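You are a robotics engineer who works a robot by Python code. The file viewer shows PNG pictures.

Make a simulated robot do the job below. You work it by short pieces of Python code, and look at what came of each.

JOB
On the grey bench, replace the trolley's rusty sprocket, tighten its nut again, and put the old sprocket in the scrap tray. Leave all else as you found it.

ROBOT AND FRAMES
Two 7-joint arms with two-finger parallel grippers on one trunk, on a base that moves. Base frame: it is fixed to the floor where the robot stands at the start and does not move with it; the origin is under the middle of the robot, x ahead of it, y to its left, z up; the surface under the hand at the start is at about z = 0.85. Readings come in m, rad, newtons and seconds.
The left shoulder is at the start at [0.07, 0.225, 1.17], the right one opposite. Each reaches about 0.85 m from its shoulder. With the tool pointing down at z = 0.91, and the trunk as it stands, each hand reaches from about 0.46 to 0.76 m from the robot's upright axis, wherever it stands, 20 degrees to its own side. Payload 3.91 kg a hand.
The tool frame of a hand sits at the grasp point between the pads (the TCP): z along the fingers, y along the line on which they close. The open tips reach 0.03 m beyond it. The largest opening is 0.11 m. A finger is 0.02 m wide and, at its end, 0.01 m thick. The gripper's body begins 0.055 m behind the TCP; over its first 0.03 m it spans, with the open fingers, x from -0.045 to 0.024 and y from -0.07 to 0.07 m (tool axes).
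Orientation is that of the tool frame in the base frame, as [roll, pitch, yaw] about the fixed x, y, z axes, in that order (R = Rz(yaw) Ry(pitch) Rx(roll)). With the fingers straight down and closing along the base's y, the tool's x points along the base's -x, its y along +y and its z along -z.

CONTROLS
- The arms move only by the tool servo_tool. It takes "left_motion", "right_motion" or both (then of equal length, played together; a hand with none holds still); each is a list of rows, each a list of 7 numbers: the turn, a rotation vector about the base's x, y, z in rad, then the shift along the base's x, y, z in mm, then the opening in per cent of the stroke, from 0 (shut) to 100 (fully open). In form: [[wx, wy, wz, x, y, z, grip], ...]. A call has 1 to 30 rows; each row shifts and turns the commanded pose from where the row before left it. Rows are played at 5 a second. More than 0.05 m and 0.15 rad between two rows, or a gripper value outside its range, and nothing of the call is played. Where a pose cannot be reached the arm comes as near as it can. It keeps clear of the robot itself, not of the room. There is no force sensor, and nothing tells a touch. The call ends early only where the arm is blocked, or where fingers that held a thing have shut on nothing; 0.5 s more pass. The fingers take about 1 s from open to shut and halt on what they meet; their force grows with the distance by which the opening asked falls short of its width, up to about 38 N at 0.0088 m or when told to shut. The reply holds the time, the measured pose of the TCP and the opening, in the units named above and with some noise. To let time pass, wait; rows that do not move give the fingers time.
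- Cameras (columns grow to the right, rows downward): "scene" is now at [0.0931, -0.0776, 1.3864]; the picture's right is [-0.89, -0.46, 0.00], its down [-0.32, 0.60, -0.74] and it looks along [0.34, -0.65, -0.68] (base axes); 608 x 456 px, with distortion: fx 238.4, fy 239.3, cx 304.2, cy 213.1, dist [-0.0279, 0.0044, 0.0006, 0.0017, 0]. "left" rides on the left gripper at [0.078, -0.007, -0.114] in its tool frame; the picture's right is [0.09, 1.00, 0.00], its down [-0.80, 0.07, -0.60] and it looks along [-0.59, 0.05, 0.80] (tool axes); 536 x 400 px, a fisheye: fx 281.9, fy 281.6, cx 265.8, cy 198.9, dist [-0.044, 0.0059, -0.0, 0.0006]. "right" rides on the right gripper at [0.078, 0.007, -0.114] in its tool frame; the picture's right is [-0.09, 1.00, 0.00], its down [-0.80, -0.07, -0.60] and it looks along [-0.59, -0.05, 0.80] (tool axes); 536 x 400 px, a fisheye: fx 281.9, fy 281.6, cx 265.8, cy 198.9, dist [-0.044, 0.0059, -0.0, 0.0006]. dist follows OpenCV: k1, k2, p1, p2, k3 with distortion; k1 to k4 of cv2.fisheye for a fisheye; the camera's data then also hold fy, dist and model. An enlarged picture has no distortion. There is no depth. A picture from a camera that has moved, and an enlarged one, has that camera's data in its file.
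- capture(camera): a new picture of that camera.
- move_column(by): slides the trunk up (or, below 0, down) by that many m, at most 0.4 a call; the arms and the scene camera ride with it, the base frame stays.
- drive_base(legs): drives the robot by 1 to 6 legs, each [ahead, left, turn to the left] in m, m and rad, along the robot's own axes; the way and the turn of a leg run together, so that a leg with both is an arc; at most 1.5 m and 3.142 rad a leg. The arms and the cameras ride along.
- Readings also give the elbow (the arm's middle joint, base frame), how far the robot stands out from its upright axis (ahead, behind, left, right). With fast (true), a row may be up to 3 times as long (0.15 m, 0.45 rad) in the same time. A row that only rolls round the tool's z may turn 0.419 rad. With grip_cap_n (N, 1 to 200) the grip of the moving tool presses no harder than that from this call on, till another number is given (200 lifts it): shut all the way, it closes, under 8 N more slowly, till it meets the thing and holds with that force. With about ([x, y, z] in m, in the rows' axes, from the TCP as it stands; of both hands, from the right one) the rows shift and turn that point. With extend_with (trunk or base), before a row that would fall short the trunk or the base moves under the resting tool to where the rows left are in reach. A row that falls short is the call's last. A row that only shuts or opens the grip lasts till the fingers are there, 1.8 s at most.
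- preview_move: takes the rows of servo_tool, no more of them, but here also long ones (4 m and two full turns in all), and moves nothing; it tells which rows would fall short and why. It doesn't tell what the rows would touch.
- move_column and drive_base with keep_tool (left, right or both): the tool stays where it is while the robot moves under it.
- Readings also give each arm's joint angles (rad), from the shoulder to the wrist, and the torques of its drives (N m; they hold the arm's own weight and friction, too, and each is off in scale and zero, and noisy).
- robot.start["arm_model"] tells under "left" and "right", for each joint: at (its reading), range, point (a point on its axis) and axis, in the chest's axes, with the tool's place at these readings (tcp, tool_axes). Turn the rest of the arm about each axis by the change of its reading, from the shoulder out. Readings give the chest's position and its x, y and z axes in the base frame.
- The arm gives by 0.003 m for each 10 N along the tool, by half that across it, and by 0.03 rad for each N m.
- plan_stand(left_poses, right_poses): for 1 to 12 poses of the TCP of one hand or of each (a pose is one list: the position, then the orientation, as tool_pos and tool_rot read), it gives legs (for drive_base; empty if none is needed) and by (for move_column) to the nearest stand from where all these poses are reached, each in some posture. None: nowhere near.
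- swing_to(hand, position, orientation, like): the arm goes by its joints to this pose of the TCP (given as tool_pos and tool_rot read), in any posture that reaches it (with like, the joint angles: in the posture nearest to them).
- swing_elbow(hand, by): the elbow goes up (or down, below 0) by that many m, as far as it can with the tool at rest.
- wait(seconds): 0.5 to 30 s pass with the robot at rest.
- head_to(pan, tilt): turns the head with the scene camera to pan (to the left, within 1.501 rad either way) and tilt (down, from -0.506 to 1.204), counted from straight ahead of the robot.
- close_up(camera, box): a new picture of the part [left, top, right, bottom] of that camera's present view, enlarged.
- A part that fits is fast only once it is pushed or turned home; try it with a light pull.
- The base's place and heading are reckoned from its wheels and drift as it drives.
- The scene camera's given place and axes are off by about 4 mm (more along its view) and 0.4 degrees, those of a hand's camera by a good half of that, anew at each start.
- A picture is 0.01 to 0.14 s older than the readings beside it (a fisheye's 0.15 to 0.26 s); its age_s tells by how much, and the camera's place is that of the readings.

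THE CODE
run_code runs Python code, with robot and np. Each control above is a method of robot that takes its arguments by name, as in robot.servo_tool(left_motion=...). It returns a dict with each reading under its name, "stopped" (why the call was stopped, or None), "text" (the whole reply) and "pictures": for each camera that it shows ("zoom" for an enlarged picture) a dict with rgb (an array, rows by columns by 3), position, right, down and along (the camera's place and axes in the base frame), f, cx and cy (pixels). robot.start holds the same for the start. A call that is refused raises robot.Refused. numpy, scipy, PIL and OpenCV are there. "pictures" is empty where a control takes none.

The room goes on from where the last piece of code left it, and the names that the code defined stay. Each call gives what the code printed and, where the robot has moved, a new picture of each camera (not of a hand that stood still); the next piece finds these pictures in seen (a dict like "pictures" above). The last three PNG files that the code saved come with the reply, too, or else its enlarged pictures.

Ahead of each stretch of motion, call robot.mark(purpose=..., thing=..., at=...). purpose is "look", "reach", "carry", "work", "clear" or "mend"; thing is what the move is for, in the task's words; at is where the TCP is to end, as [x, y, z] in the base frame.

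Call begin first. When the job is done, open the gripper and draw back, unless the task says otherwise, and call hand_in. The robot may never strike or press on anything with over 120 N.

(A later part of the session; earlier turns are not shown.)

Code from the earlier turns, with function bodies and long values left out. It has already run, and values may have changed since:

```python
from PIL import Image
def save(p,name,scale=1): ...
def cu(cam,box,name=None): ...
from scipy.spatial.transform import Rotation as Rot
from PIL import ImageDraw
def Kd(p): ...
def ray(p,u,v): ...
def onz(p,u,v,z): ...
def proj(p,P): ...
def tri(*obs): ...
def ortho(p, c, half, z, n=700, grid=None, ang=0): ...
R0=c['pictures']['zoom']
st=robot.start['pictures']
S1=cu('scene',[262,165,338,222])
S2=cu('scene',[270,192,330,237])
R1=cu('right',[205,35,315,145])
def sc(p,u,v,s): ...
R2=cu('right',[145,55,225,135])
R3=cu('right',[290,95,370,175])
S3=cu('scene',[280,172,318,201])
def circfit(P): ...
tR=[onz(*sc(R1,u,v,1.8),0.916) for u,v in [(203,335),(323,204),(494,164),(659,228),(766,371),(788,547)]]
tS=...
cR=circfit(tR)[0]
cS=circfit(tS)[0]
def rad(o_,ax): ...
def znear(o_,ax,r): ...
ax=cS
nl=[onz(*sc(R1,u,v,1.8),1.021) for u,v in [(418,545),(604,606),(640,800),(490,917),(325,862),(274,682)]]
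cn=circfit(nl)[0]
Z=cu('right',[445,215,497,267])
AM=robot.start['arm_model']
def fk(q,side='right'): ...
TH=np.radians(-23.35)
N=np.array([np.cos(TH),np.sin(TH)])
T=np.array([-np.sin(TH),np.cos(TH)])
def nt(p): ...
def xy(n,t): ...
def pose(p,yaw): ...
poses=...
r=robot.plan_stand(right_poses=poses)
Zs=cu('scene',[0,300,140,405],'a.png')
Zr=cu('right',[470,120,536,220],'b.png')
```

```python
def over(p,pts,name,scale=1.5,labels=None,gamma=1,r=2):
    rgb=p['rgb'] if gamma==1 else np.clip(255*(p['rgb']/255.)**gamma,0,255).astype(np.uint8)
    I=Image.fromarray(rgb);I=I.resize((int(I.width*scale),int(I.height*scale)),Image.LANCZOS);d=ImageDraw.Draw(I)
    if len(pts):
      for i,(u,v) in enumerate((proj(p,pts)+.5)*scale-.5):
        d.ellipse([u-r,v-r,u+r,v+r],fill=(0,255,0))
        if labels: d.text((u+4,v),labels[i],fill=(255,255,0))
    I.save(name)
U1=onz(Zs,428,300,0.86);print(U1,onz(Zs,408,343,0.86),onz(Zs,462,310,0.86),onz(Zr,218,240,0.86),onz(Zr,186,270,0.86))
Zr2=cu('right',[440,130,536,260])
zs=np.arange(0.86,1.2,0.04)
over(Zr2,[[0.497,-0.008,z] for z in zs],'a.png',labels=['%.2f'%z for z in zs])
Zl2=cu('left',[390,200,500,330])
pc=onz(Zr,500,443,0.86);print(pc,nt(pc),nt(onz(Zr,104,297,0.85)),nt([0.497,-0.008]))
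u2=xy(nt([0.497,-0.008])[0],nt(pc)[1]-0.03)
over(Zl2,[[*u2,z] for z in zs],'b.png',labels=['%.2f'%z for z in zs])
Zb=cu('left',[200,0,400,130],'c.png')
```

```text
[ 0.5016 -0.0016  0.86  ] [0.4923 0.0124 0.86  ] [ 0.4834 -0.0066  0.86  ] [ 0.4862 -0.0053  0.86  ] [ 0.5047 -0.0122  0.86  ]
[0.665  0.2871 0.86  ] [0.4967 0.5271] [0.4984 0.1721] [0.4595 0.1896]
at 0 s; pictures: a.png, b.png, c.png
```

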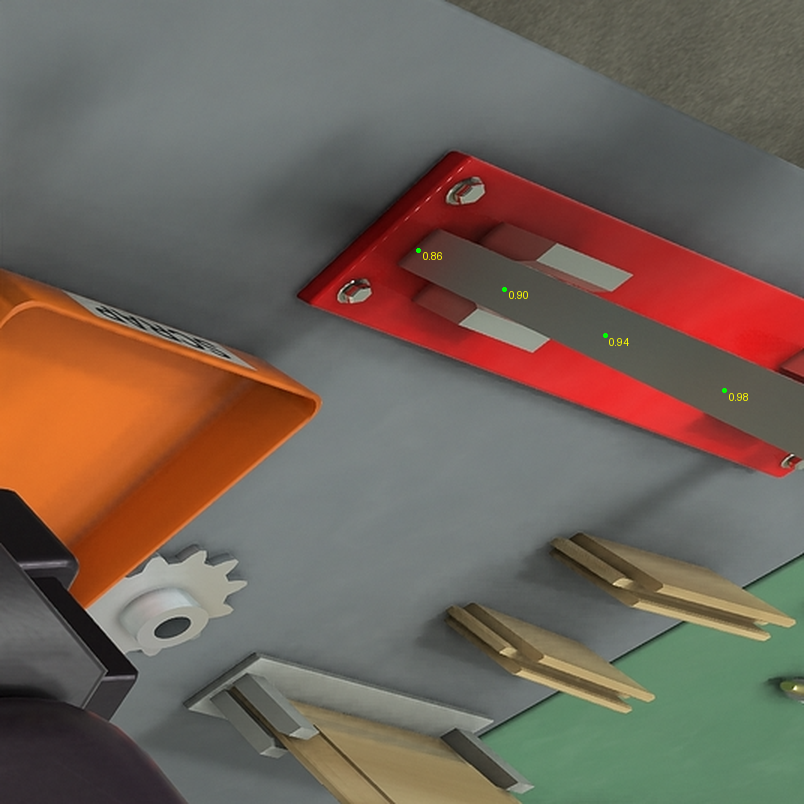

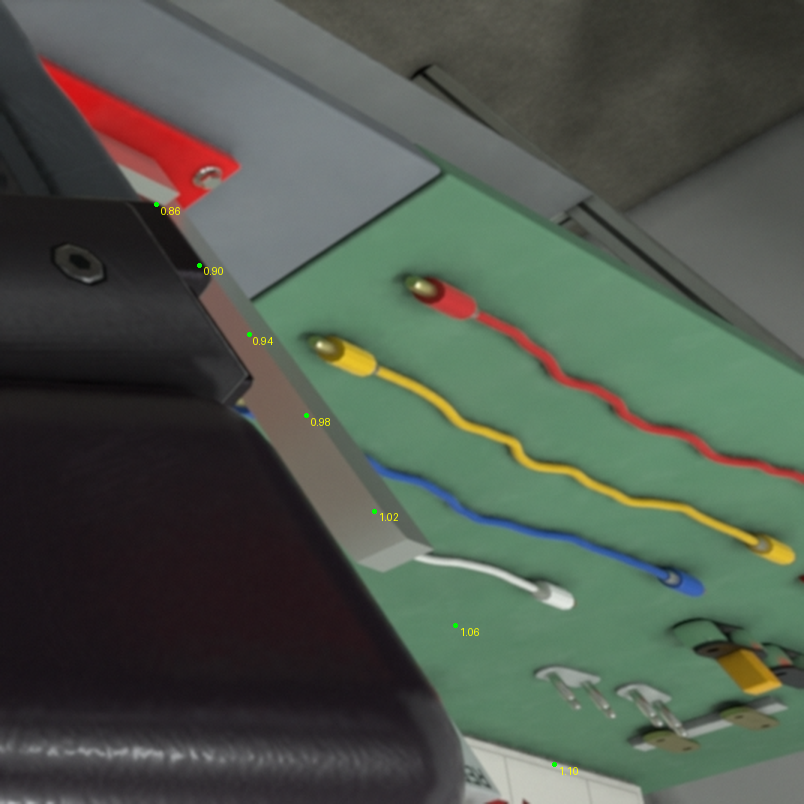

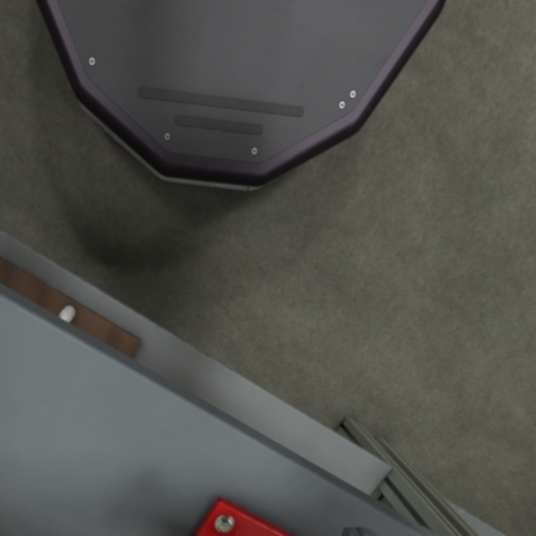

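```python
from scipy.optimize import least_squares
RG=np.array(AM['right']['range'])
def Rtool(yaw): return Rot.from_euler('xyz',[np.pi,0,np.pi+yaw]).as_matrix()
def ik(p,yaw,q0,side='right',w=0.002,free_yaw=True,mg=0.0):
    Rt=Rtool(yaw)
    def f(q):
        x,R,_,_=fk(q,side)
        e=(R[:,2]-Rt[:,2]) if free_yaw else Rot.from_matrix(R@Rt.T).as_rotvec()
        return np.r_[x-p,0.3*e,w*(q-q0)]
    s=least_squares(f,np.clip(q0,RG[:,0]+mg+1e-3,RG[:,1]-mg-1e-3),bounds=(RG[:,0]+mg,RG[:,1]-mg))
    return s.x,np.linalg.norm(s.fun[:6])
q0=np.array(AM['right']['at'])
tg={'nut':[0.3435,-0.5247,1.03],'above':[0.3435,-0.5247,1.10],'spr':[0.3435,-0.5247,0.948],'park':[0.56,-0.47,0.882],'park2':[0.42,-0.15,0.882],'tray':[0.62,-0.145,0.895],'new':[0.751,-0.021,0.89],'newup':[0.751,-0.021,0.98]}
for n0,t0,hd,h in [(0.05,0.26,TH,1.17),(0.06,0.22,0,1.17),(0.06,0.25,TH/2,1.17),(0.06,0.20,0.3,1.17),(0.06,0.15,0,1.17)]:
    B=xy(n0,t0);Rb=Rot.from_euler('z',hd).as_matrix();print('stand',n0,t0,hd,B,'shoulder',B+(Rb@[0.067,-0.222,0])[:2])
    q=q0
    for k,p in tg.items():
        pc_=Rb.T@(np.array(p)-[*B,h]);q,e=ik(pc_,0,q,mg=0.03)
        print('  ',k,round(e,4),q.round(2),(Rb@fk(q)[2][3]+[*B,h]).round(3))
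for z in (0.1,0.2,0.3): print(z,[onz(Zb,u,v,z).round(3) for u,v in [(80,102),(162,178),(255,190),(355,133),(443,2),(40,2)]], nt(onz(Zb,200,350,z)),nt(onz(Zb,392,467,z)))
print(nt(onz(Zb,345,420,0)),nt(onz(Zb,200,405,0.85)))
```

```text
stand 0.05 0.26 -0.40753438034067596 [0.149  0.2189] shoulder [ 0.1225 -0.0115]
   nut 0.0001 [-0.67  2.4  -0.08  1.08 -1.01  0.97  1.59] [ 0.18  -0.259  1.332]
   above 0.0 [-0.64  2.52 -0.19  0.97 -1.08  1.17  1.59] [ 0.199 -0.238  1.354]
   spr 0.0 [-0.78  2.32 -0.05  1.14 -0.82  0.84  1.59] [ 0.178 -0.276  1.303]
   park 0.0549 [-1.12  2.54  0.3   1.03 -0.66  0.74  1.6 ] [ 0.27  -0.256  1.263]
   park2 0.0 [-0.75  2.54  0.41  2.16 -0.74  0.25  1.6 ] [ 0.225 -0.235  1.344]
   tray 0.0674 [-1.12  2.54  0.91  1.64 -1.02  0.31  1.44] [ 0.276 -0.25   1.272]
   new 0.1974 [-1.12  2.54  1.    1.73 -0.83  0.25  1.28] [ 0.276 -0.249  1.273]
   newup 0.1814 [-1.12  2.54  1.17  1.67 -1.01  0.3   1.23] [ 0.276 -0.247  1.277]
stand 0.06 0.22 0 [0.1423 0.1782] shoulder [ 0.2093 -0.0438]
   nut 0.0 [ 0.35  2.23 -0.9   1.37 -1.25  0.69  1.59] [ 0.162 -0.291  1.335]
   above 0.0 [ 0.22  2.32 -0.8   1.27 -1.37  0.84  1.59] [ 0.179 -0.273  1.364]
   spr 0.0 [ 0.39  2.13 -1.05  1.43 -1.05  0.59  1.59] [ 0.163 -0.308  1.308]
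   park 0.0001 [-0.79  2.23 -0.24  1.2  -0.56  0.78  1.59] [ 0.349 -0.285  1.284]
   park2 0.0 [-0.27  2.44 -0.28  2.48 -0.56  0.12  1.59] [ 0.287 -0.241  1.384]
   tray 0.0 [-0.76  2.54  0.25  1.81 -0.69  0.46  1.59] [ 0.394 -0.211  1.34 ]
   new 0.0648 [-1.12  2.54  0.84  1.51 -0.99  0.36  1.45] [ 0.444 -0.203  1.271]
   newup 0.05 [-1.12  2.54  1.08  1.41 -1.29  0.38  1.34] [ 0.444 -0.2    1.275]
stand 0.06 0.25 -0.20376719017033798 [0.1542 0.2057] shoulder [ 0.1749 -0.0252]
   nut 0.0 [-0.18  2.17 -0.38  1.2  -1.25  0.75  1.59] [ 0.169 -0.282  1.328]
   above 0.0 [-0.24  2.3  -0.37  1.08 -1.36  0.92  1.59] [ 0.191 -0.262  1.355]
   spr 0.0 [-0.22  2.04 -0.4   1.26 -1.1   0.62  1.59] [ 0.164 -0.3    1.293]
   park 0.0001 [-1.12  2.43  0.05  0.95 -0.56  0.9   1.59] [ 0.344 -0.26   1.253]
   park2 0.0 [-0.48  2.48  0.02  2.35 -0.6   0.19  1.59] [ 0.261 -0.231  1.373]
   tray 0.0001 [-1.07  2.54  0.74  1.59 -1.03  0.4   1.59] [ 0.367 -0.228  1.281]
   new 0.1219 [-1.12  2.54  0.92  1.62 -0.92  0.3   1.39] [ 0.373 -0.227  1.272]
   newup 0.1067 [-1.12  2.54  1.13  1.55 -1.17  0.34  1.27] [ 0.373 -0.226  1.276]
stand 0.06 0.2 0.3 [0.1344 0.1598] shoulder [ 0.264  -0.0324]
   nut 0.0 [ 0.72  2.45 -1.41  1.38 -1.24  0.69  1.59] [ 0.189 -0.273  1.336]
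   above 0.0 [ 0.57  2.49 -1.31  1.27 -1.37  0.84  1.59] [ 0.208 -0.256  1.364]
   spr 0.0 [ 0.84  2.37 -1.59  1.43 -1.07  0.57  1.59] [ 0.186 -0.29   1.305]
   park 0.0 [ 0.76  1.82 -1.19  1.14 -1.27  0.33  1.59] [ 0.319 -0.325  1.217]
   park2 0.0202 [ 1.48  2.12 -1.67  2.48 -1.44 -0.07  1.4 ] [ 0.21  -0.329  1.182]
   tray 0.0001 [-0.3   2.09 -0.12  1.98 -0.97  0.29  1.4 ] [ 0.4   -0.264  1.306]
   new 0.0 [-0.94  2.54  0.36  1.51 -0.78  0.56  1.4 ] [ 0.515 -0.128  1.305]
   newup 0.0 [-0.75  2.54  0.38  1.52 -0.97  0.68  1.4 ] [ 0.489 -0.135  1.342]
stand 0.06 0.15 0 [0.1145 0.1139] shoulder [ 0.1815 -0.1081]
   nut 0.0 [ 0.42  2.3  -0.84  1.65 -1.22  0.63  1.59] [ 0.115 -0.342  1.349]
   above 0.0 [ 0.33  2.4  -0.73  1.56 -1.34  0.78  1.59] [ 0.125 -0.32   1.377]
   spr 0.0 [ 0.43  2.2  -0.99  1.69 -1.03  0.5   1.59] [ 0.123 -0.361  1.323]
   park 0.0001 [-0.76  2.3  -0.18  1.35 -0.56  0.7   1.59] [ 0.332 -0.333  1.302]
   park2 0.0 [-0.49  2.5   0.1   2.46 -0.61  0.13  1.59] [ 0.312 -0.286  1.376]
   tray 0.0001 [-0.96  2.54  0.59  1.71 -0.92  0.42  1.59] [ 0.397 -0.27   1.304]
   new 0.1094 [-1.12  2.54  0.89  1.57 -0.93  0.32  1.4 ] [ 0.416 -0.266  1.271]
   newup 0.0944 [-1.12  2.54  1.11  1.49 -1.19  0.35  1.28] [ 0.416 -0.264  1.275]
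0.1 [array([ 0.18 , -0.204,  0.1  ]), array([ 0.258, -0.076,  0.1  ]), array([0.26 , 0.073, 0.1  ]), array([0.179, 0.212, 0.1  ]), array([0.035, 0.292, 0.1  ]), array([ 0.084, -0.258,  0.1  ])] [0.453  0.2122] [0.4564 0.6786]
0.2 [array([ 0.191, -0.192,  0.2  ]), array([ 0.261, -0.075,  0.2  ]), array([0.263, 0.06 , 0.2  ]), array([0.189, 0.186, 0.2  ]), array([0.059, 0.26 , 0.2  ]), array([ 0.103, -0.241,  0.2  ])] [0.4388 0.1977] [0.4419 0.622 ]
0.3 [array([ 0.201, -0.179,  0.3  ]), array([ 0.264, -0.074,  0.3  ]), array([0.266, 0.047, 0.3  ]), array([0.2  , 0.161, 0.3  ]), array([0.082, 0.227, 0.3  ]), array([ 0.122, -0.224,  0.3  ])] [0.4246 0.1833] [0.4274 0.5653]
[0.4384 0.573 ] [0.3737 0.1201]
at 0 s; pictures: none, as the robot has not moved
```

```python
qB=np.array([2.4,0.5,-1.8,1.5,-1.2,0.7,0])
for n0,t0,hd,h,qs in [(0,0,0,1.17,qB),(0.1,0.1,0,1.17,qB),(0.12,0.18,TH,1.17,qB),(0.12,0.12,TH/2,1.17,qB),(0,0,0,1.17,q0),(0,0,0.45,1.17,q0),(0,0,0.55,1.17,q0)]:
    B=xy(n0,t0);Rb=Rot.from_euler('z',hd).as_matrix();print('stand',n0,t0,hd,B,'shoulder',B+(Rb@[0.067,-0.222,0])[:2])
    for k,p in tg.items():
        pc_=Rb.T@(np.array(p)-[*B,h]);q,e=ik(pc_,0,qs,mg=0.03)
        print('  ',k,round(e,4),q.round(2),(Rb@fk(q)[2][3]+[*B,h]).round(3))
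```

```text
stand 0 0 0 [0. 0.] shoulder [ 0.067 -0.222]
   nut 0.1238 [ 2.47  1.3  -2.54  1.48 -1.44  0.24 -1.23] [ 0.137 -0.508  1.233]
   above 0.1625 [ 2.55  1.21 -2.54  1.44 -1.44  0.31 -1.35] [ 0.146 -0.498  1.26 ]
   spr 0.0735 [ 2.41  1.43 -2.54  1.56 -1.44  0.12 -0.88] [ 0.114 -0.518  1.2  ]
   park 0.0 [ 1.87  0.8  -2.35  1.   -1.2   0.47  0.  ] [ 0.28  -0.428  1.223]
   park2 0.0 [ 2.01  0.61 -2.2   2.   -1.09  0.18 -0.  ] [ 0.302 -0.381  1.271]
   tray 0.0 [ 1.83  0.18 -2.26  0.98 -1.16  0.56  0.  ] [ 0.358 -0.26   1.235]
   new 0.0775 [ 1.63 -0.26 -2.54  0.33 -0.94  0.87  0.74] [ 0.354 -0.135  1.171]
   newup 0.0784 [ 1.79 -0.25 -2.54  0.4  -1.02  0.97  0.68] [ 0.351 -0.137  1.218]
stand 0.1 0.1 0 [0.1314 0.0522] shoulder [ 0.1984 -0.1698]
   nut 0.0001 [ 0.77  2.28 -0.88  1.9  -1.44  0.47  0.  ] [ 0.078 -0.407  1.312]
   above 0.2599 [ 2.38  1.35 -2.54  0.97 -1.44  0.27 -1.66] [ 0.262 -0.46   1.216]
   spr 0.0001 [ 1.09  2.14 -1.21  1.91 -1.44  0.22 -0.  ] [ 0.073 -0.433  1.244]
   park 0.0 [ 2.11  1.33 -2.33  1.46 -1.35  0.15 -0.  ] [ 0.279 -0.458  1.204]
   park2 0.0002 [ 1.91  1.04 -2.05  2.48 -1.32 -0.04 -0.  ] [ 0.359 -0.42   1.218]
   tray 0.0 [ 2.01  0.64 -2.22  1.75 -1.14  0.28 -0.  ] [ 0.43  -0.335  1.267]
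   new 0.0001 [ 1.8  -0.01 -2.29  0.88 -1.12  0.63  0.  ] [ 0.493 -0.152  1.228]
   newup 0.0001 [ 1.98 -0.03 -2.32  0.89 -1.22  0.78  0.  ] [ 0.478 -0.147  1.277]
stand 0.12 0.18 -0.40753438034067596 [0.1815 0.1177] shoulder [ 0.155  -0.1127]
   nut 0.0774 [ 2.47  1.2  -2.54  1.41 -1.44  0.31 -0.88] [ 0.125 -0.4    1.254]
   above 0.1162 [ 2.54  1.12 -2.54  1.36 -1.44  0.37 -1.12] [ 0.135 -0.393  1.278]
   spr 0.0275 [ 2.41  1.32 -2.54  1.49 -1.44  0.2  -0.33] [ 0.104 -0.404  1.224]
   park 0.0 [ 1.87  0.69 -2.31  1.1  -1.18  0.45  0.  ] [ 0.297 -0.371  1.229]
   park2 0.0 [ 2.07  0.7  -2.21  2.34 -1.1   0.07 -0.  ] [ 0.281 -0.365  1.275]
   tray 0.0 [ 1.94  0.26 -2.14  1.55 -1.11  0.36  0.  ] [ 0.385 -0.28   1.267]
   new 0.0119 [ 1.79 -0.37 -2.32  0.74 -1.06  0.73  0.13] [ 0.451 -0.107  1.219]
   newup 0.0113 [ 2.05 -0.37 -2.42  0.88 -0.91  0.98  0.13] [ 0.432 -0.1    1.286]
stand 0.12 0.12 -0.20376719017033798 [0.1577 0.0626] shoulder [ 0.1784 -0.1684]
   nut 0.1575 [ 2.44  1.36 -2.54  1.44 -1.44  0.2  -1.39] [ 0.177 -0.466  1.217]
   above 0.1976 [ 2.53  1.27 -2.54  1.39 -1.44  0.27 -1.52] [ 0.19  -0.46   1.244]
   spr 0.0001 [ 0.76  1.92 -0.85  1.86 -1.44  0.22  0.  ] [ 0.07  -0.44   1.244]
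   park 0.0 [ 2.01  1.01 -2.35  1.41 -1.22  0.29 -0.  ] [ 0.285 -0.443  1.233]
   park2 0.0 [ 2.08  0.73 -2.22  2.43 -1.1   0.04 -0.  ] [ 0.346 -0.395  1.275]
   tray 0.0 [ 1.96  0.4  -2.16  1.66 -1.11  0.32 -0.  ] [ 0.417 -0.321  1.27 ]
   new 0.0001 [ 1.81 -0.3  -2.42  0.76 -1.01  0.8   0.  ] [ 0.471 -0.126  1.223]
   newup 0.0001 [ 2.   -0.3  -2.44  0.81 -1.04  0.97  0.  ] [ 0.456 -0.122  1.276]
stand 0 0 0 [0. 0.] shoulder [ 0.067 -0.222]
   nut 0.0 [ 0.15  2.21 -0.34  1.81 -1.25  0.58  1.59] [ 0.058 -0.467  1.346]
   above 0.0 [ 0.14  2.33 -0.25  1.73 -1.37  0.73  1.59] [ 0.057 -0.443  1.375]
   spr 0.0 [ 0.09  2.08 -0.43  1.84 -1.12  0.41  1.59] [ 0.071 -0.487  1.313]
   park 0.0 [-1.06  2.51  0.22  1.17 -0.7   0.74  1.59] [ 0.289 -0.396  1.275]
   park2 0.0001 [-1.12  2.54  0.93  2.   -1.08  0.19  1.59] [ 0.301 -0.38   1.273]
   tray 0.0936 [-1.12  2.54  0.9   1.57 -0.97  0.33  1.41] [ 0.302 -0.38   1.272]
   new 0.2342 [-1.12  2.54  0.93  1.56 -0.76  0.28  1.38] [ 0.302 -0.38   1.272]
   newup 0.2185 [-1.12  2.54  1.1   1.5  -0.93  0.31  1.34] [ 0.302 -0.378  1.275]
stand 0 0 0.45 [0. 0.] shoulder [ 0.1569 -0.1708]
   nut 0.0 [ 0.92  2.54 -1.19  1.83 -1.39  0.5   1.59] [ 0.073 -0.418  1.32 ]
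   above 0.0267 [ 0.7   2.54 -1.06  1.67 -1.44  0.68  1.8 ] [ 0.107 -0.401  1.359]
   spr 0.0 [ 0.72  2.51 -1.43  1.91 -0.94  0.47  1.59] [ 0.105 -0.411  1.345]
   park 0.0 [ 0.01  1.92 -0.63  1.38 -1.02  0.46  1.59] [ 0.294 -0.422  1.263]
   park2 0.0 [-0.36  2.13  0.02  2.37 -0.93  0.11  1.59] [ 0.335 -0.366  1.315]
   tray 0.0 [-0.79  2.43  0.21  1.63 -0.76  0.52  1.59] [ 0.4   -0.267  1.32 ]
   new 0.0675 [-1.12  2.54  0.61  1.2  -0.88  0.54  1.51] [ 0.438 -0.214  1.267]
   newup 0.0558 [-1.12  2.54  0.86  1.05 -1.23  0.52  1.43] [ 0.437 -0.211  1.271]
stand 0 0 0.55 [0. 0.] shoulder [ 0.1732 -0.1542]
   nut 0.0254 [ 0.94  2.54 -1.3   1.69 -1.44  0.5   1.8 ] [ 0.111 -0.412  1.314]
   above 0.0496 [ 0.66  2.54 -1.21  1.51 -1.44  0.75  2.16] [ 0.151 -0.386  1.362]
   spr 0.0051 [ 1.25  2.54 -1.48  1.78 -1.44  0.23  1.62] [ 0.081 -0.431  1.246]
   park 0.0 [ 0.23  2.01 -1.    1.42 -0.88  0.52  1.59] [ 0.305 -0.4    1.283]
   park2 0.0 [ 0.02  2.   -0.35  2.42 -1.04  0.06  1.59] [ 0.331 -0.381  1.29 ]
   tray 0.0 [-0.65  2.28  0.09  1.69 -0.82  0.47  1.59] [ 0.406 -0.277  1.316]
   new 0.0351 [-1.12  2.54  0.47  1.11 -0.85  0.65  1.55] [ 0.458 -0.171  1.265]
   newup 0.0254 [-1.12  2.54  0.74  0.92 -1.28  0.62  1.5 ] [ 0.457 -0.168  1.269]
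at 0 s; pictures: none, as the robot has not moved
```

```python
def prev_stand(n0,t0,hd,h,seq,show=True):
    B=xy(n0,t0);Rb=Rot.from_euler('z',hd).as_matrix()
    ch=np.array(robot.start['chest position'])
    p=np.array(robot.start['right_tool_pos']);yaw=0;rows=[[0,0,0,0,0,0,100]]
    for P,y in seq:
        P2=Rb.T@(np.array(P)-[*B,h])+ch;y2=y-hd
        rows.append([0,0,float(y2-yaw),*[float(v) for v in (P2-p)*1000],100]);p=P2;yaw=y2
    L=[[0,0,0,-20,380,30,100]]+[[0,0,0,0,0,0,100]]*(len(rows)-1)
    r=robot.preview_move(right_motion=rows,left_motion=L)
    print((n0,t0,hd,h),r['text'])
    return r
A0=[0.3435,-0.5247]
seq=[([*A0,1.10],TH),([*A0,0.948],TH),([*A0,1.08],TH),([*xy(0.72,-0.2),1.05],TH),([*xy(0.72,-0.2),0.882],TH),([*xy(0.72,-0.2),0.98],TH),([0.751,-0.021,0.98],TH),([0.751,-0.021,0.889],TH),([0.751,-0.021,0.98],TH),([*xy(0.72,-0.2),1.05],TH),([*A0,1.08],TH),([*A0,0.948],TH),([*A0,1.10],TH)]
for s in [(0.12,0.17,-0.3,1.17),(0.12,0.2,-0.3,1.22),(0.12,0.22,-0.3,1.27)]:
    r=prev_stand(*s,seq)
print(r.keys())
Zs=cu('scene',[190,290,320,410],'a.png');Zl=cu('left',[120,10,280,100],'b.png')
```

```text
(0.12, 0.17, -0.3, 1.17) left hand would fall short: row 1, 2, 3, 4, 5, 6, 7, 8, 9, 10, 11, 12, 13, 14 (row 1: joint 1, 7 at its end (1 is at the shoulder); short by 0.216 m and 0.0 rad; another posture of the arm reaches the last pose; with extend_with the robot looks for a place from which the rows are in reach)
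right hand would fall short: row 8, 9, 10, 11 (row 8: joint 1, 2, 5 at its end (1 is at the shoulder); short by 0.284 m and 0.0 rad; another posture of the arm reaches the last pose; with extend_with the robot looks for a place from which the rows are in reach)
(0.12, 0.2, -0.3, 1.22) left hand would fall short: row 1, 2, 3, 4, 5, 6, 7, 8, 9, 10, 11, 12, 13, 14 (row 1: joint 1, 7 at its end (1 is at the shoulder); short by 0.216 m and 0.0 rad; another posture of the arm reaches the last pose; with extend_with the robot looks for a place from which the rows are in reach)
right hand would fall short: row 8, 9, 10, 11 (row 8: joint 1, 2 at its end (1 is at the shoulder); short by 0.264 m and 0.0 rad; another posture of the arm reaches the last pose; with extend_with the robot looks for a place from which the rows are in reach)
(0.12, 0.22, -0.3, 1.27) left hand would fall short: row 1, 2, 3, 4, 5, 6, 7, 8, 9, 10, 11, 12, 13, 14 (row 1: joint 1, 7 at its end (1 is at the shoulder); short by 0.216 m and 0.0 rad; another posture of the arm reaches the last pose; with extend_with the robot looks for a place from which the rows are in reach)
right hand would fall short: row 6, 8, 9, 10, 11 (row 6: joint 1, 2 at its end (1 is at the shoulder); short by 0.039 m and 0.0 rad; another posture of the arm reaches the last pose; with extend_with the robot looks for a place from which the rows are in reach)
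dict_keys(['stopped', 'text', 'left hand would fall short', 'right hand would fall short', 'pictures'])
at 0 s; pictures: scene, a.png, b.png
```

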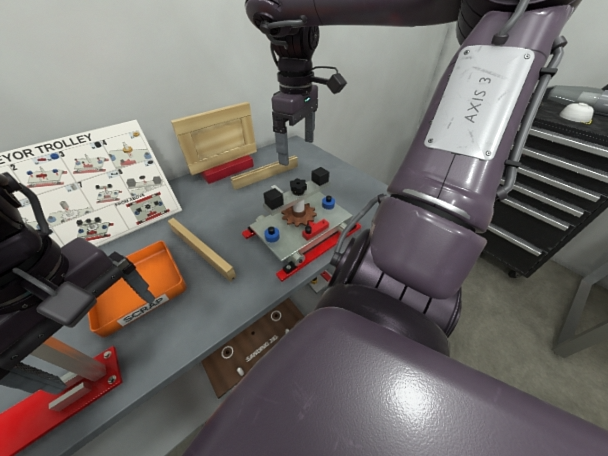

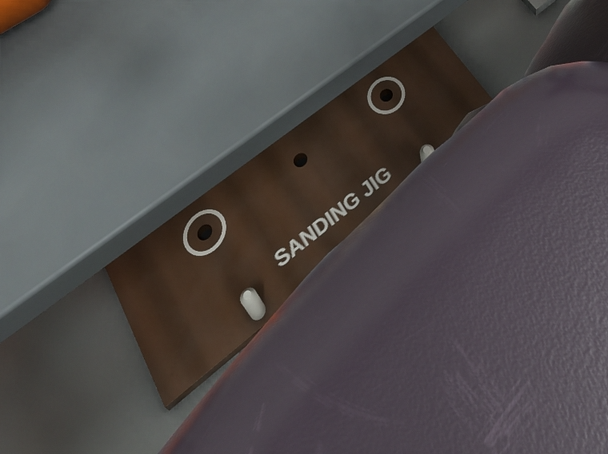

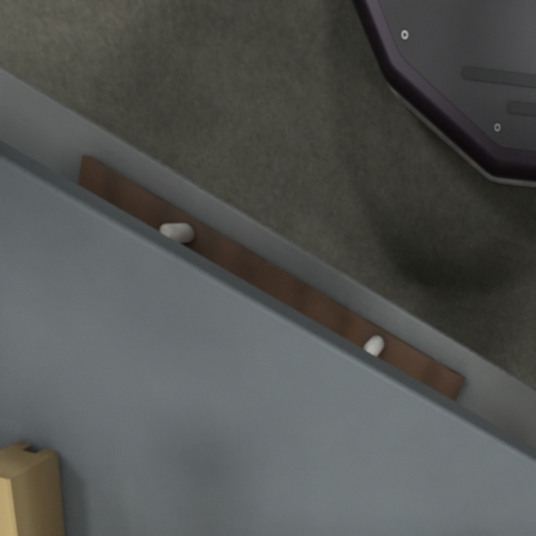

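```python
def prev(seq,p=None,yaw=None,g=100):
    p=np.array(CMD['p'] if p is None else p);yaw=CMD['yaw'] if yaw is None else yaw;rows=[]
    for P,y in seq:
        P=np.array(P,float);rows.append([0,0,float(y-yaw),*[float(v) for v in (P-p)*1000],g]);p=P;yaw=y
    print(robot.preview_move(right_motion=rows)['text'])
r=robot.capture(camera='right');print(r.keys());print(r['text'])
CMD={'p':np.array(robot.start['right_tool_pos'],float),'yaw':0.0,'g':100.}
d=np.radians
prev([([*A0,1.065],d(-54.5)),([*A0,1.03],d(-54.5)),([*A0,1.03],d(245.5)),([*A0,1.08],d(245.5))])
for n_,t_,y_ in [(0.53,-0.16,TH),(0.60,-0.15,TH),(0.67,-0.125,TH),(0.70,-0.27,TH+np.pi/2),(0.77,-0.2,TH),(0.70,-0.14,TH)]:
    P=xy(n_,t_);print(n_,t_,P)
    prev([([*A0,1.08],y_),([*P,1.06],y_),([*P,0.882],y_),([*P,1.06],y_),([*A0,1.08],y_),([*A0,0.95],y_)])
print(tri((Zs,168,404),(Zl,465,377)),nt(tri((Zs,168,404),(Zl,465,377))[0]))
```

```text
dict_keys(['stopped', 'text', 'taken', 'pictures'])
taken
every row is in reach
0.53 -0.16 [ 0.4232 -0.357 ]
every row is in reach
0.6 -0.15 [ 0.4914 -0.3755]
every row is in reach
0.67 -0.125 [ 0.5656 -0.3803]
every row is in reach
0.7 -0.27 [ 0.5357 -0.5253]
every row is in reach
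0.77 -0.2 [ 0.6277 -0.4888]
right hand would fall short: row 2, 3, 4, 5 (row 2: joint 2, 5 at its end (1 is at the shoulder); short by 0.061 m and 0.0 rad; another posture of the arm reaches the last pose; with extend_with the robot looks for a place from which the rows are in reach)
0.7 -0.14 [ 0.5872 -0.406 ]
right hand would fall short: row 2, 4 (row 2: joint 2, 5 at its end (1 is at the shoulder); short by 0.007 m and 0.0 rad; another posture of the arm reaches the last pose; with extend_with the robot looks for a place from which the rows are in reach)
(array([ 0.4541, -0.0881,  0.3064]), array([0.0014, 0.0014])) [0.4518 0.0991]
at 0 s; pictures: scene
```

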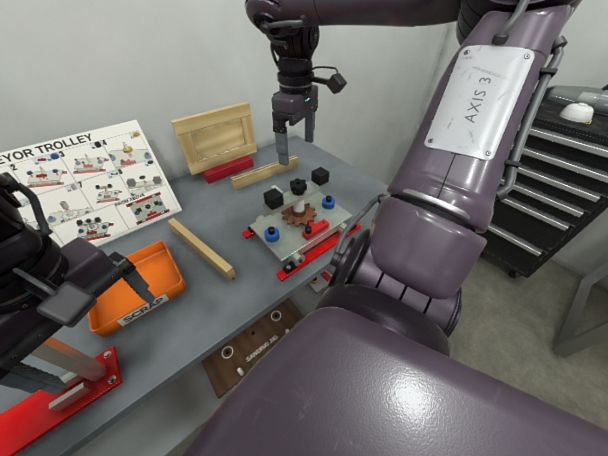

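```python
LAST={}
def Rof(r): return Rot.from_euler('xyz',r['right_tool_rot']).as_matrix()
def rep(r):
    LAST['r']=r
    e=Rot.from_matrix(Rof(r)@Rtool(CMD['yaw']).T).as_rotvec()
    print('t',r['time_s'],'stop',r['stopped'],'pos',np.array(r['right_tool_pos']),'err mm',((np.array(r['right_tool_pos'])-CMD['p'])*1000).round(1),'roterr',e.round(3),'yaw %.1f'%np.degrees(CMD['yaw']),'w',r['right_gripper_width'])
    print('   q',np.array(r['right_joint angles']),'tau',np.array(r['right_joint torques']),'chest',np.array(r['chest position']))
    return r
def mkrows(wps,v=0.04,w=0.14,ease=True):
    # wps: (pos,yaw,grip); one flowing path, eased at both ends
    K=[np.r_[CMD['p'],CMD['yaw'],CMD['g']]]
    for P,y,g in wps: K.append(np.r_[K[-1][:3] if P is None else np.array(P,float),K[-1][3] if y is None else y,K[-1][4] if g is None else g])
    K=np.array(K);D=np.diff(K,axis=0);vs=np.broadcast_to(v,len(D))
    out=[]
    for i,dd in enumerate(D):
        c=max(np.linalg.norm(dd[:3])/vs[i],abs(dd[3])/w,1e-6)
        n=int(np.ceil(c-1e-6)) or 1
        while True:
            wt=np.ones(n)
            if ease and n>2:
                if i==0: wt[0]=.6
                if i==len(D)-1: wt[-1]=.5
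            if wt.sum()>=c-1e-6: break
            n+=1
        for s in np.cumsum(wt)/wt.sum(): out.append(K[i]+s*dd)
    out=np.array([K[0]]+out);dl=np.diff(out,axis=0)
    return [[0.,0.,float(x[3]),*[float(u) for u in x[:3]*1000],float(np.clip(o[4],0,100))] for x,o in zip(dl,out[1:])],K[-1]
def go(wps,v=0.04,w=0.14,ease=True,**kw):
    rows,e=mkrows(wps,v,w,ease)
    assert len(rows)<=30,len(rows)
    t=robot.preview_move(right_motion=rows)['text']
    assert 'every row is in reach' in t,t
    r=robot.servo_tool(right_motion=rows,**kw)
    CMD.update(p=e[:3].copy(),yaw=float(e[3]),g=float(e[4]))
    return rep(r)
def grip(g,**kw):
    r=robot.servo_tool(right_motion=[[0,0,0,0,0,0,float(g)]],**kw);CMD['g']=float(g);return rep(r)
def G(mm): return mm/1.1
def mark(p,t,at): robot.mark(purpose=p,thing=t,at=[float(x) for x in at])
mark('reach','nut',[0.3433,-0.5247,1.030])
r=go([([0.3433,-0.5247,1.062],d(-54.5),G(64))],v=0.025)
print(r['text'])
def zoom_at(cam,P,half,name=None,scale=1.5,gamma=1):
    base=robot.capture(camera=cam)['pictures'][cam];u,v=proj(base,P)[0];H,W=base['rgb'].shape[:2]
    hx=half;hy=half*(0.75 if cam=='scene' else 1)
    u=np.clip(u,hx,W-hx);v=np.clip(v,hy,H-hy)
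    p=cu(cam,[u-hx,v-hy,u+hx,v+hy])
    if name: over(p,[],name,scale,gamma=gamma)
    return p
def ring(c,r,z,n=24,a0=0): return [[c[0]+r*np.cos(a+a0),c[1]+r*np.sin(a+a0),z] for a in np.arange(n)*2*np.pi/n]
H1=zoom_at('right',[*A0,1.02],60);over(H1,ring([0.3433,-0.5247],0.00525,1.0205,12)+ring([0.3433,-0.5247],0.024,1.0205,6,d(5.5)),'a.png',gamma=0.6)
Sx=zoom_at('scene',[*A0,1.03],40,'b.png')
```

```text
t 2.8 stop None pos [ 0.3416 -0.5245  1.0617] err mm [-1.7  0.2 -0.3] roterr [ 0.002 -0.002 -0.   ] yaw -54.5 w 0.064
   q [ 0.202  2.306 -0.346  1.833 -1.272  0.665  2.683] tau [ 5.04 11.    6.37 -3.3   0.09  0.08 -0.11] chest [ 0.0047 -0.0035  1.169 ]
time_s: 2.8
left_tool_pos: [0.3705, -0.0614, 1.0904]
left_tool_rot: [3.14, -0.003, 3.141]
left_gripper_width: 0.11
left_joint angles: [2.368, 0.075, -1.77, 1.747, -1.278, 0.757, -3.005]
left_joint torques: [12.32, 5.44, 6.69, -4.7, -0.02, 0.09, -0.06]
left_elbow: [0.2821, 0.2256, 1.3825]
right_tool_pos: [0.3416, -0.5245, 1.0617]
right_tool_rot: [3.139, -0.001, 2.19]
right_gripper_width: 0.064
right_joint angles: [0.202, 2.306, -0.346, 1.833, -1.272, 0.665, 2.683]
right_joint torques: [5.04, 11.0, 6.37, -3.3, 0.09, 0.08, -0.11]
right_elbow: [0.051, -0.4529, 1.3681]
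right joints allow a turn about the tool's z of: [0.349, -5.76]
trunk travel left (down, up): [-0.665, 0.275]
robot x, y, heading: [0.0046, -0.0033, 0.003]
stands out: [0.417, 0.265, 0.286, 0.576]
chest position: [0.0047, -0.0035, 1.169]
chest axes: [[1.0, 0.0, -0.0028], [0.0, 1.0, 0.0023], [0.0028, -0.0023, 1.0]]
head pan, tilt: [-1.087, 0.742]
at 3 s; pictures: scene, right, a.png, b.png
```

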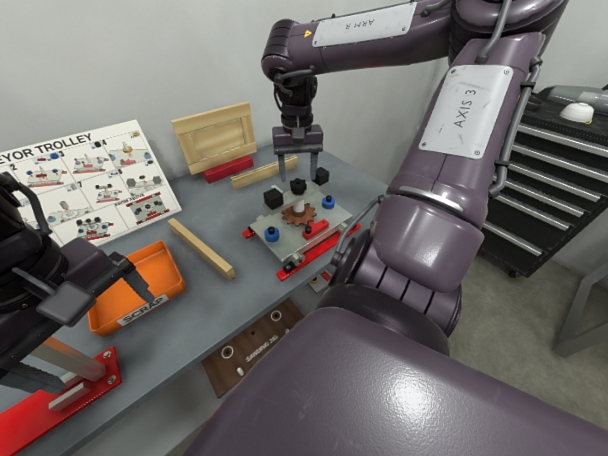

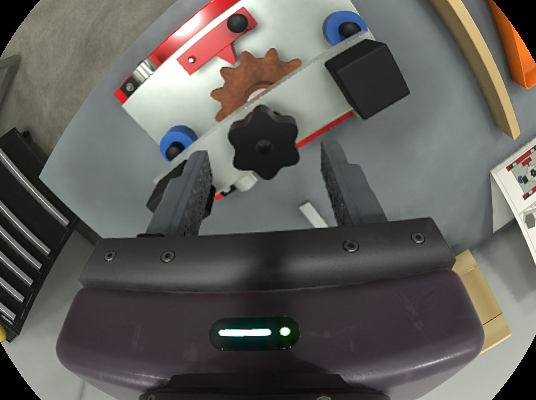

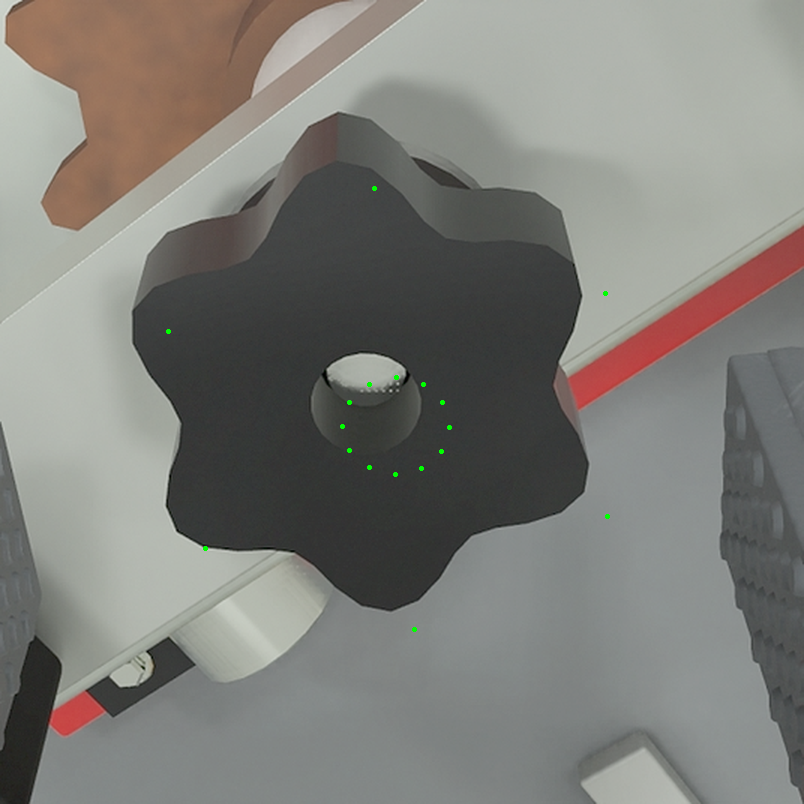

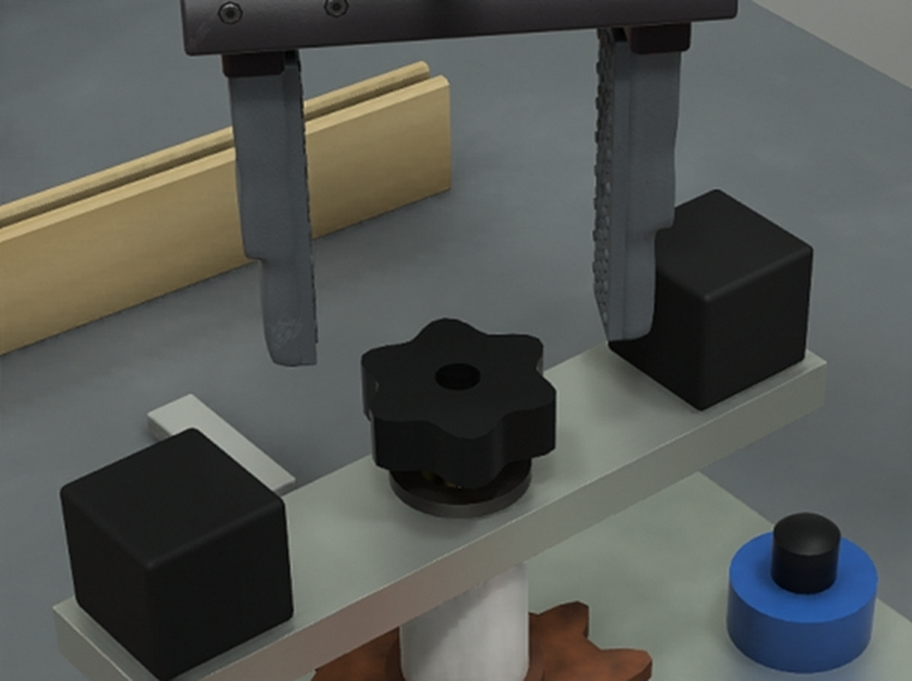

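```python
ps=[robot.capture(camera='right')['pictures']['right'] for i in range(6)]
for p in ps: print(p['position'],p['right'],p['along'])
ps=[robot.capture(camera='scene')['pictures']['scene'] for i in range(3)]
for p in ps: print(p['position'],p['right'],p['along'])
r1=LAST['r'];Rt=Rof(r1);pt=np.array(r1['right_tool_pos'])
print('cam in tool',Rt.T@(H1['position']-pt),Rt.T@H1['right'],Rt.T@H1['down'],Rt.T@H1['along'])
r0=robot.start;print('cam in tool',Rof(r0).T@(R0['position']-r0['right_tool_pos']),Rof(r0).T@R0['right'],Rof(r0).T@R0['down'],Rof(r0).T@R0['along'])
FP=[pt+Rt@[x,y,z] for x in (0.01,-0.01) for y in (-0.032,0.032) for z in (0.03,0.02,0.01,0,-0.01)]
F1=cu('right',[150,135,250,235]);over(F1,FP,'a.png',1.7,gamma=0.6)
F2=cu('right',[290,128,390,228]);over(F2,FP,'b.png',1.7,gamma=0.6)
F3=cu('scene',[274,155,326,194]);over(F3,FP,'c.png',1.6,gamma=0.6)
```

```text
[ 0.3006 -0.4581  1.177 ] [0.8622 0.5065 0.0049] [ 0.3047 -0.5111 -0.8037]
[ 0.3006 -0.4581  1.177 ] [0.8622 0.5065 0.0049] [ 0.3047 -0.5111 -0.8037]
[ 0.3006 -0.4581  1.177 ] [0.8622 0.5065 0.0049] [ 0.3047 -0.5111 -0.8037]
[ 0.3006 -0.4581  1.177 ] [0.8622 0.5065 0.0049] [ 0.3047 -0.5111 -0.8037]
[ 0.3006 -0.4581  1.177 ] [0.8622 0.5065 0.0049] [ 0.3047 -0.5111 -0.8037]
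[ 0.3006 -0.4581  1.177 ] [0.8622 0.5065 0.0049] [ 0.3047 -0.5111 -0.8037]
[ 0.0929 -0.0777  1.3859] [-0.8856 -0.4644  0.0014] [ 0.3407 -0.6518 -0.6776]
[ 0.0929 -0.0777  1.3859] [-0.8856 -0.4644  0.0014] [ 0.3407 -0.6518 -0.6776]
[ 0.0929 -0.0777  1.3859] [-0.8856 -0.4644  0.0014] [ 0.3407 -0.6518 -0.6776]
cam in tool [ 0.078   0.0054 -0.1152] [-0.0879  0.9961 -0.0024] [-0.7997 -0.072  -0.596 ] [-0.5939 -0.0506  0.803 ]
cam in tool [ 0.0763  0.0047 -0.1145] [-0.0875  0.9962 -0.0012] [-0.8007 -0.0711 -0.5948] [-0.5926 -0.051   0.8039]
at 3 s; pictures: a.png, b.png, c.png
```

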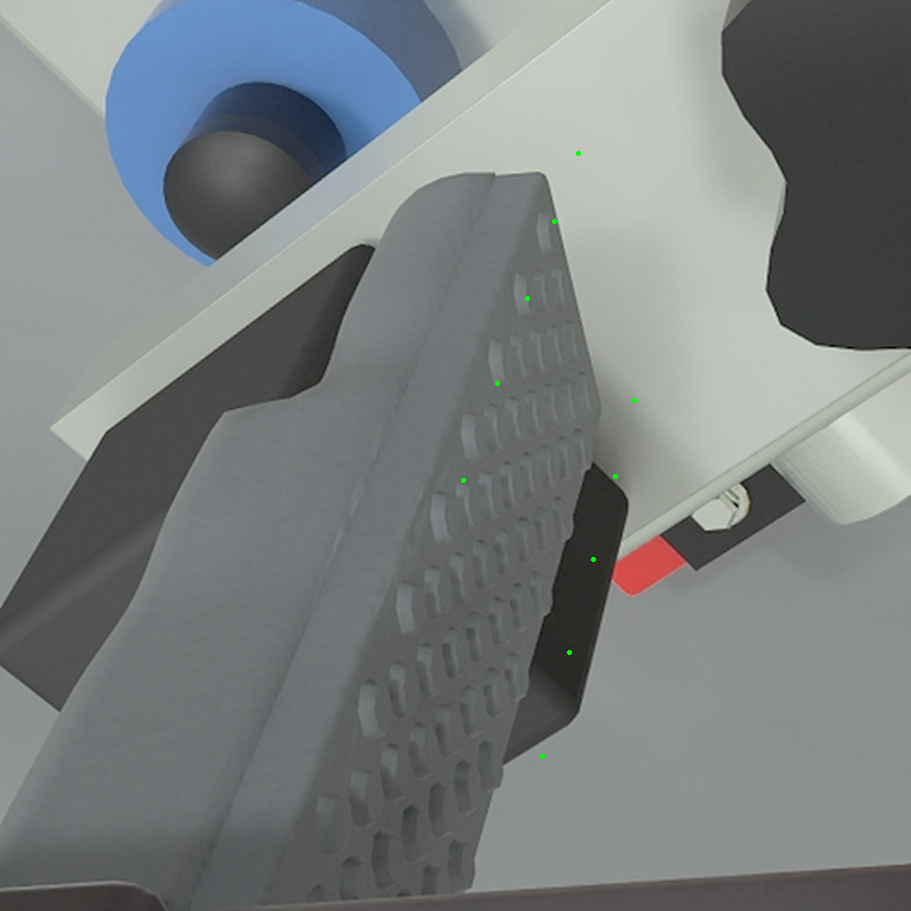

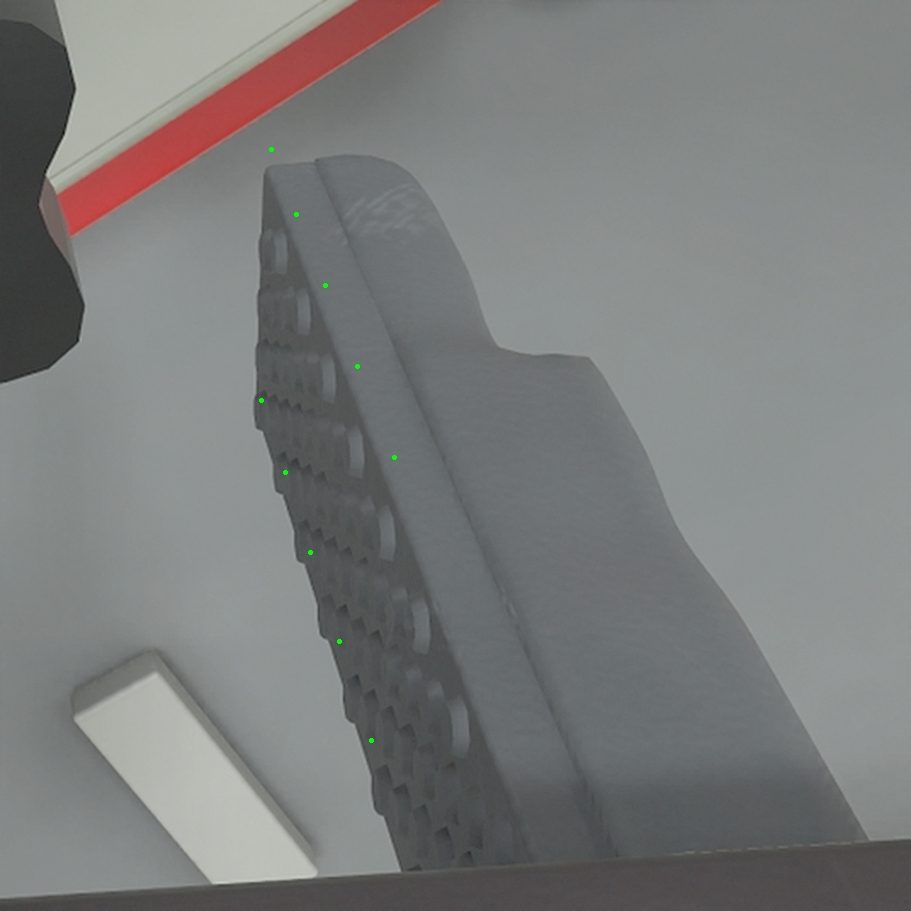

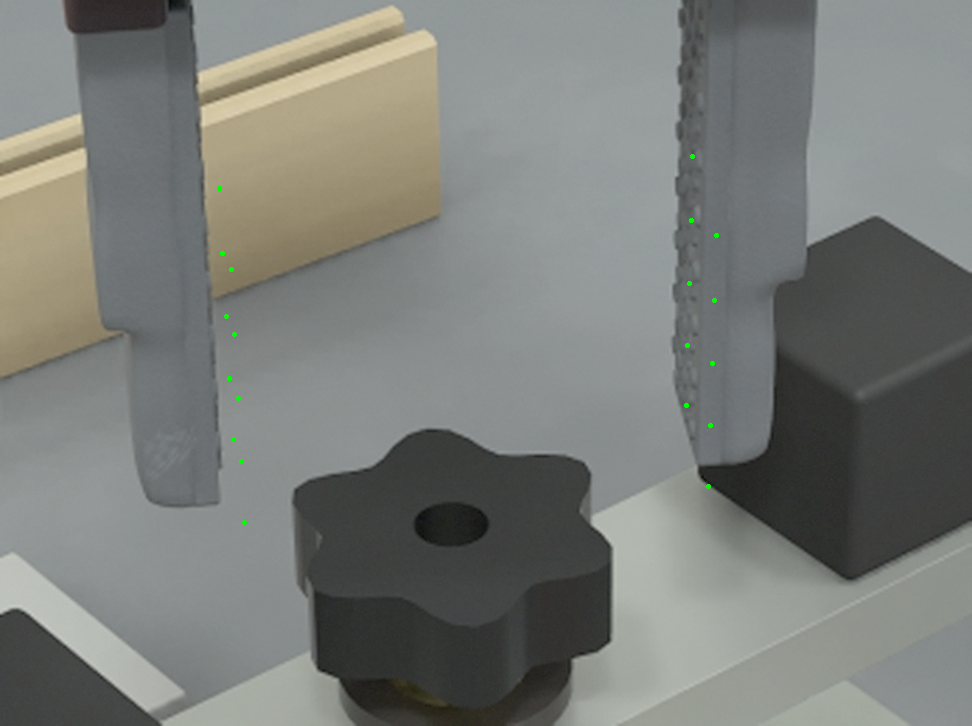

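```python
H2=cu('right',[170,0,310,140]);over(H2,[],'a.png',1.8)
H3=cu('right',[100,40,220,160]);over(H3,[],'b.png',1.8)
H4=cu('right',[290,0,420,130]);over(H4,[],'c.png',1.8,gamma=0.7)
```

```text
at 3 s; pictures: a.png, b.png, c.png
```

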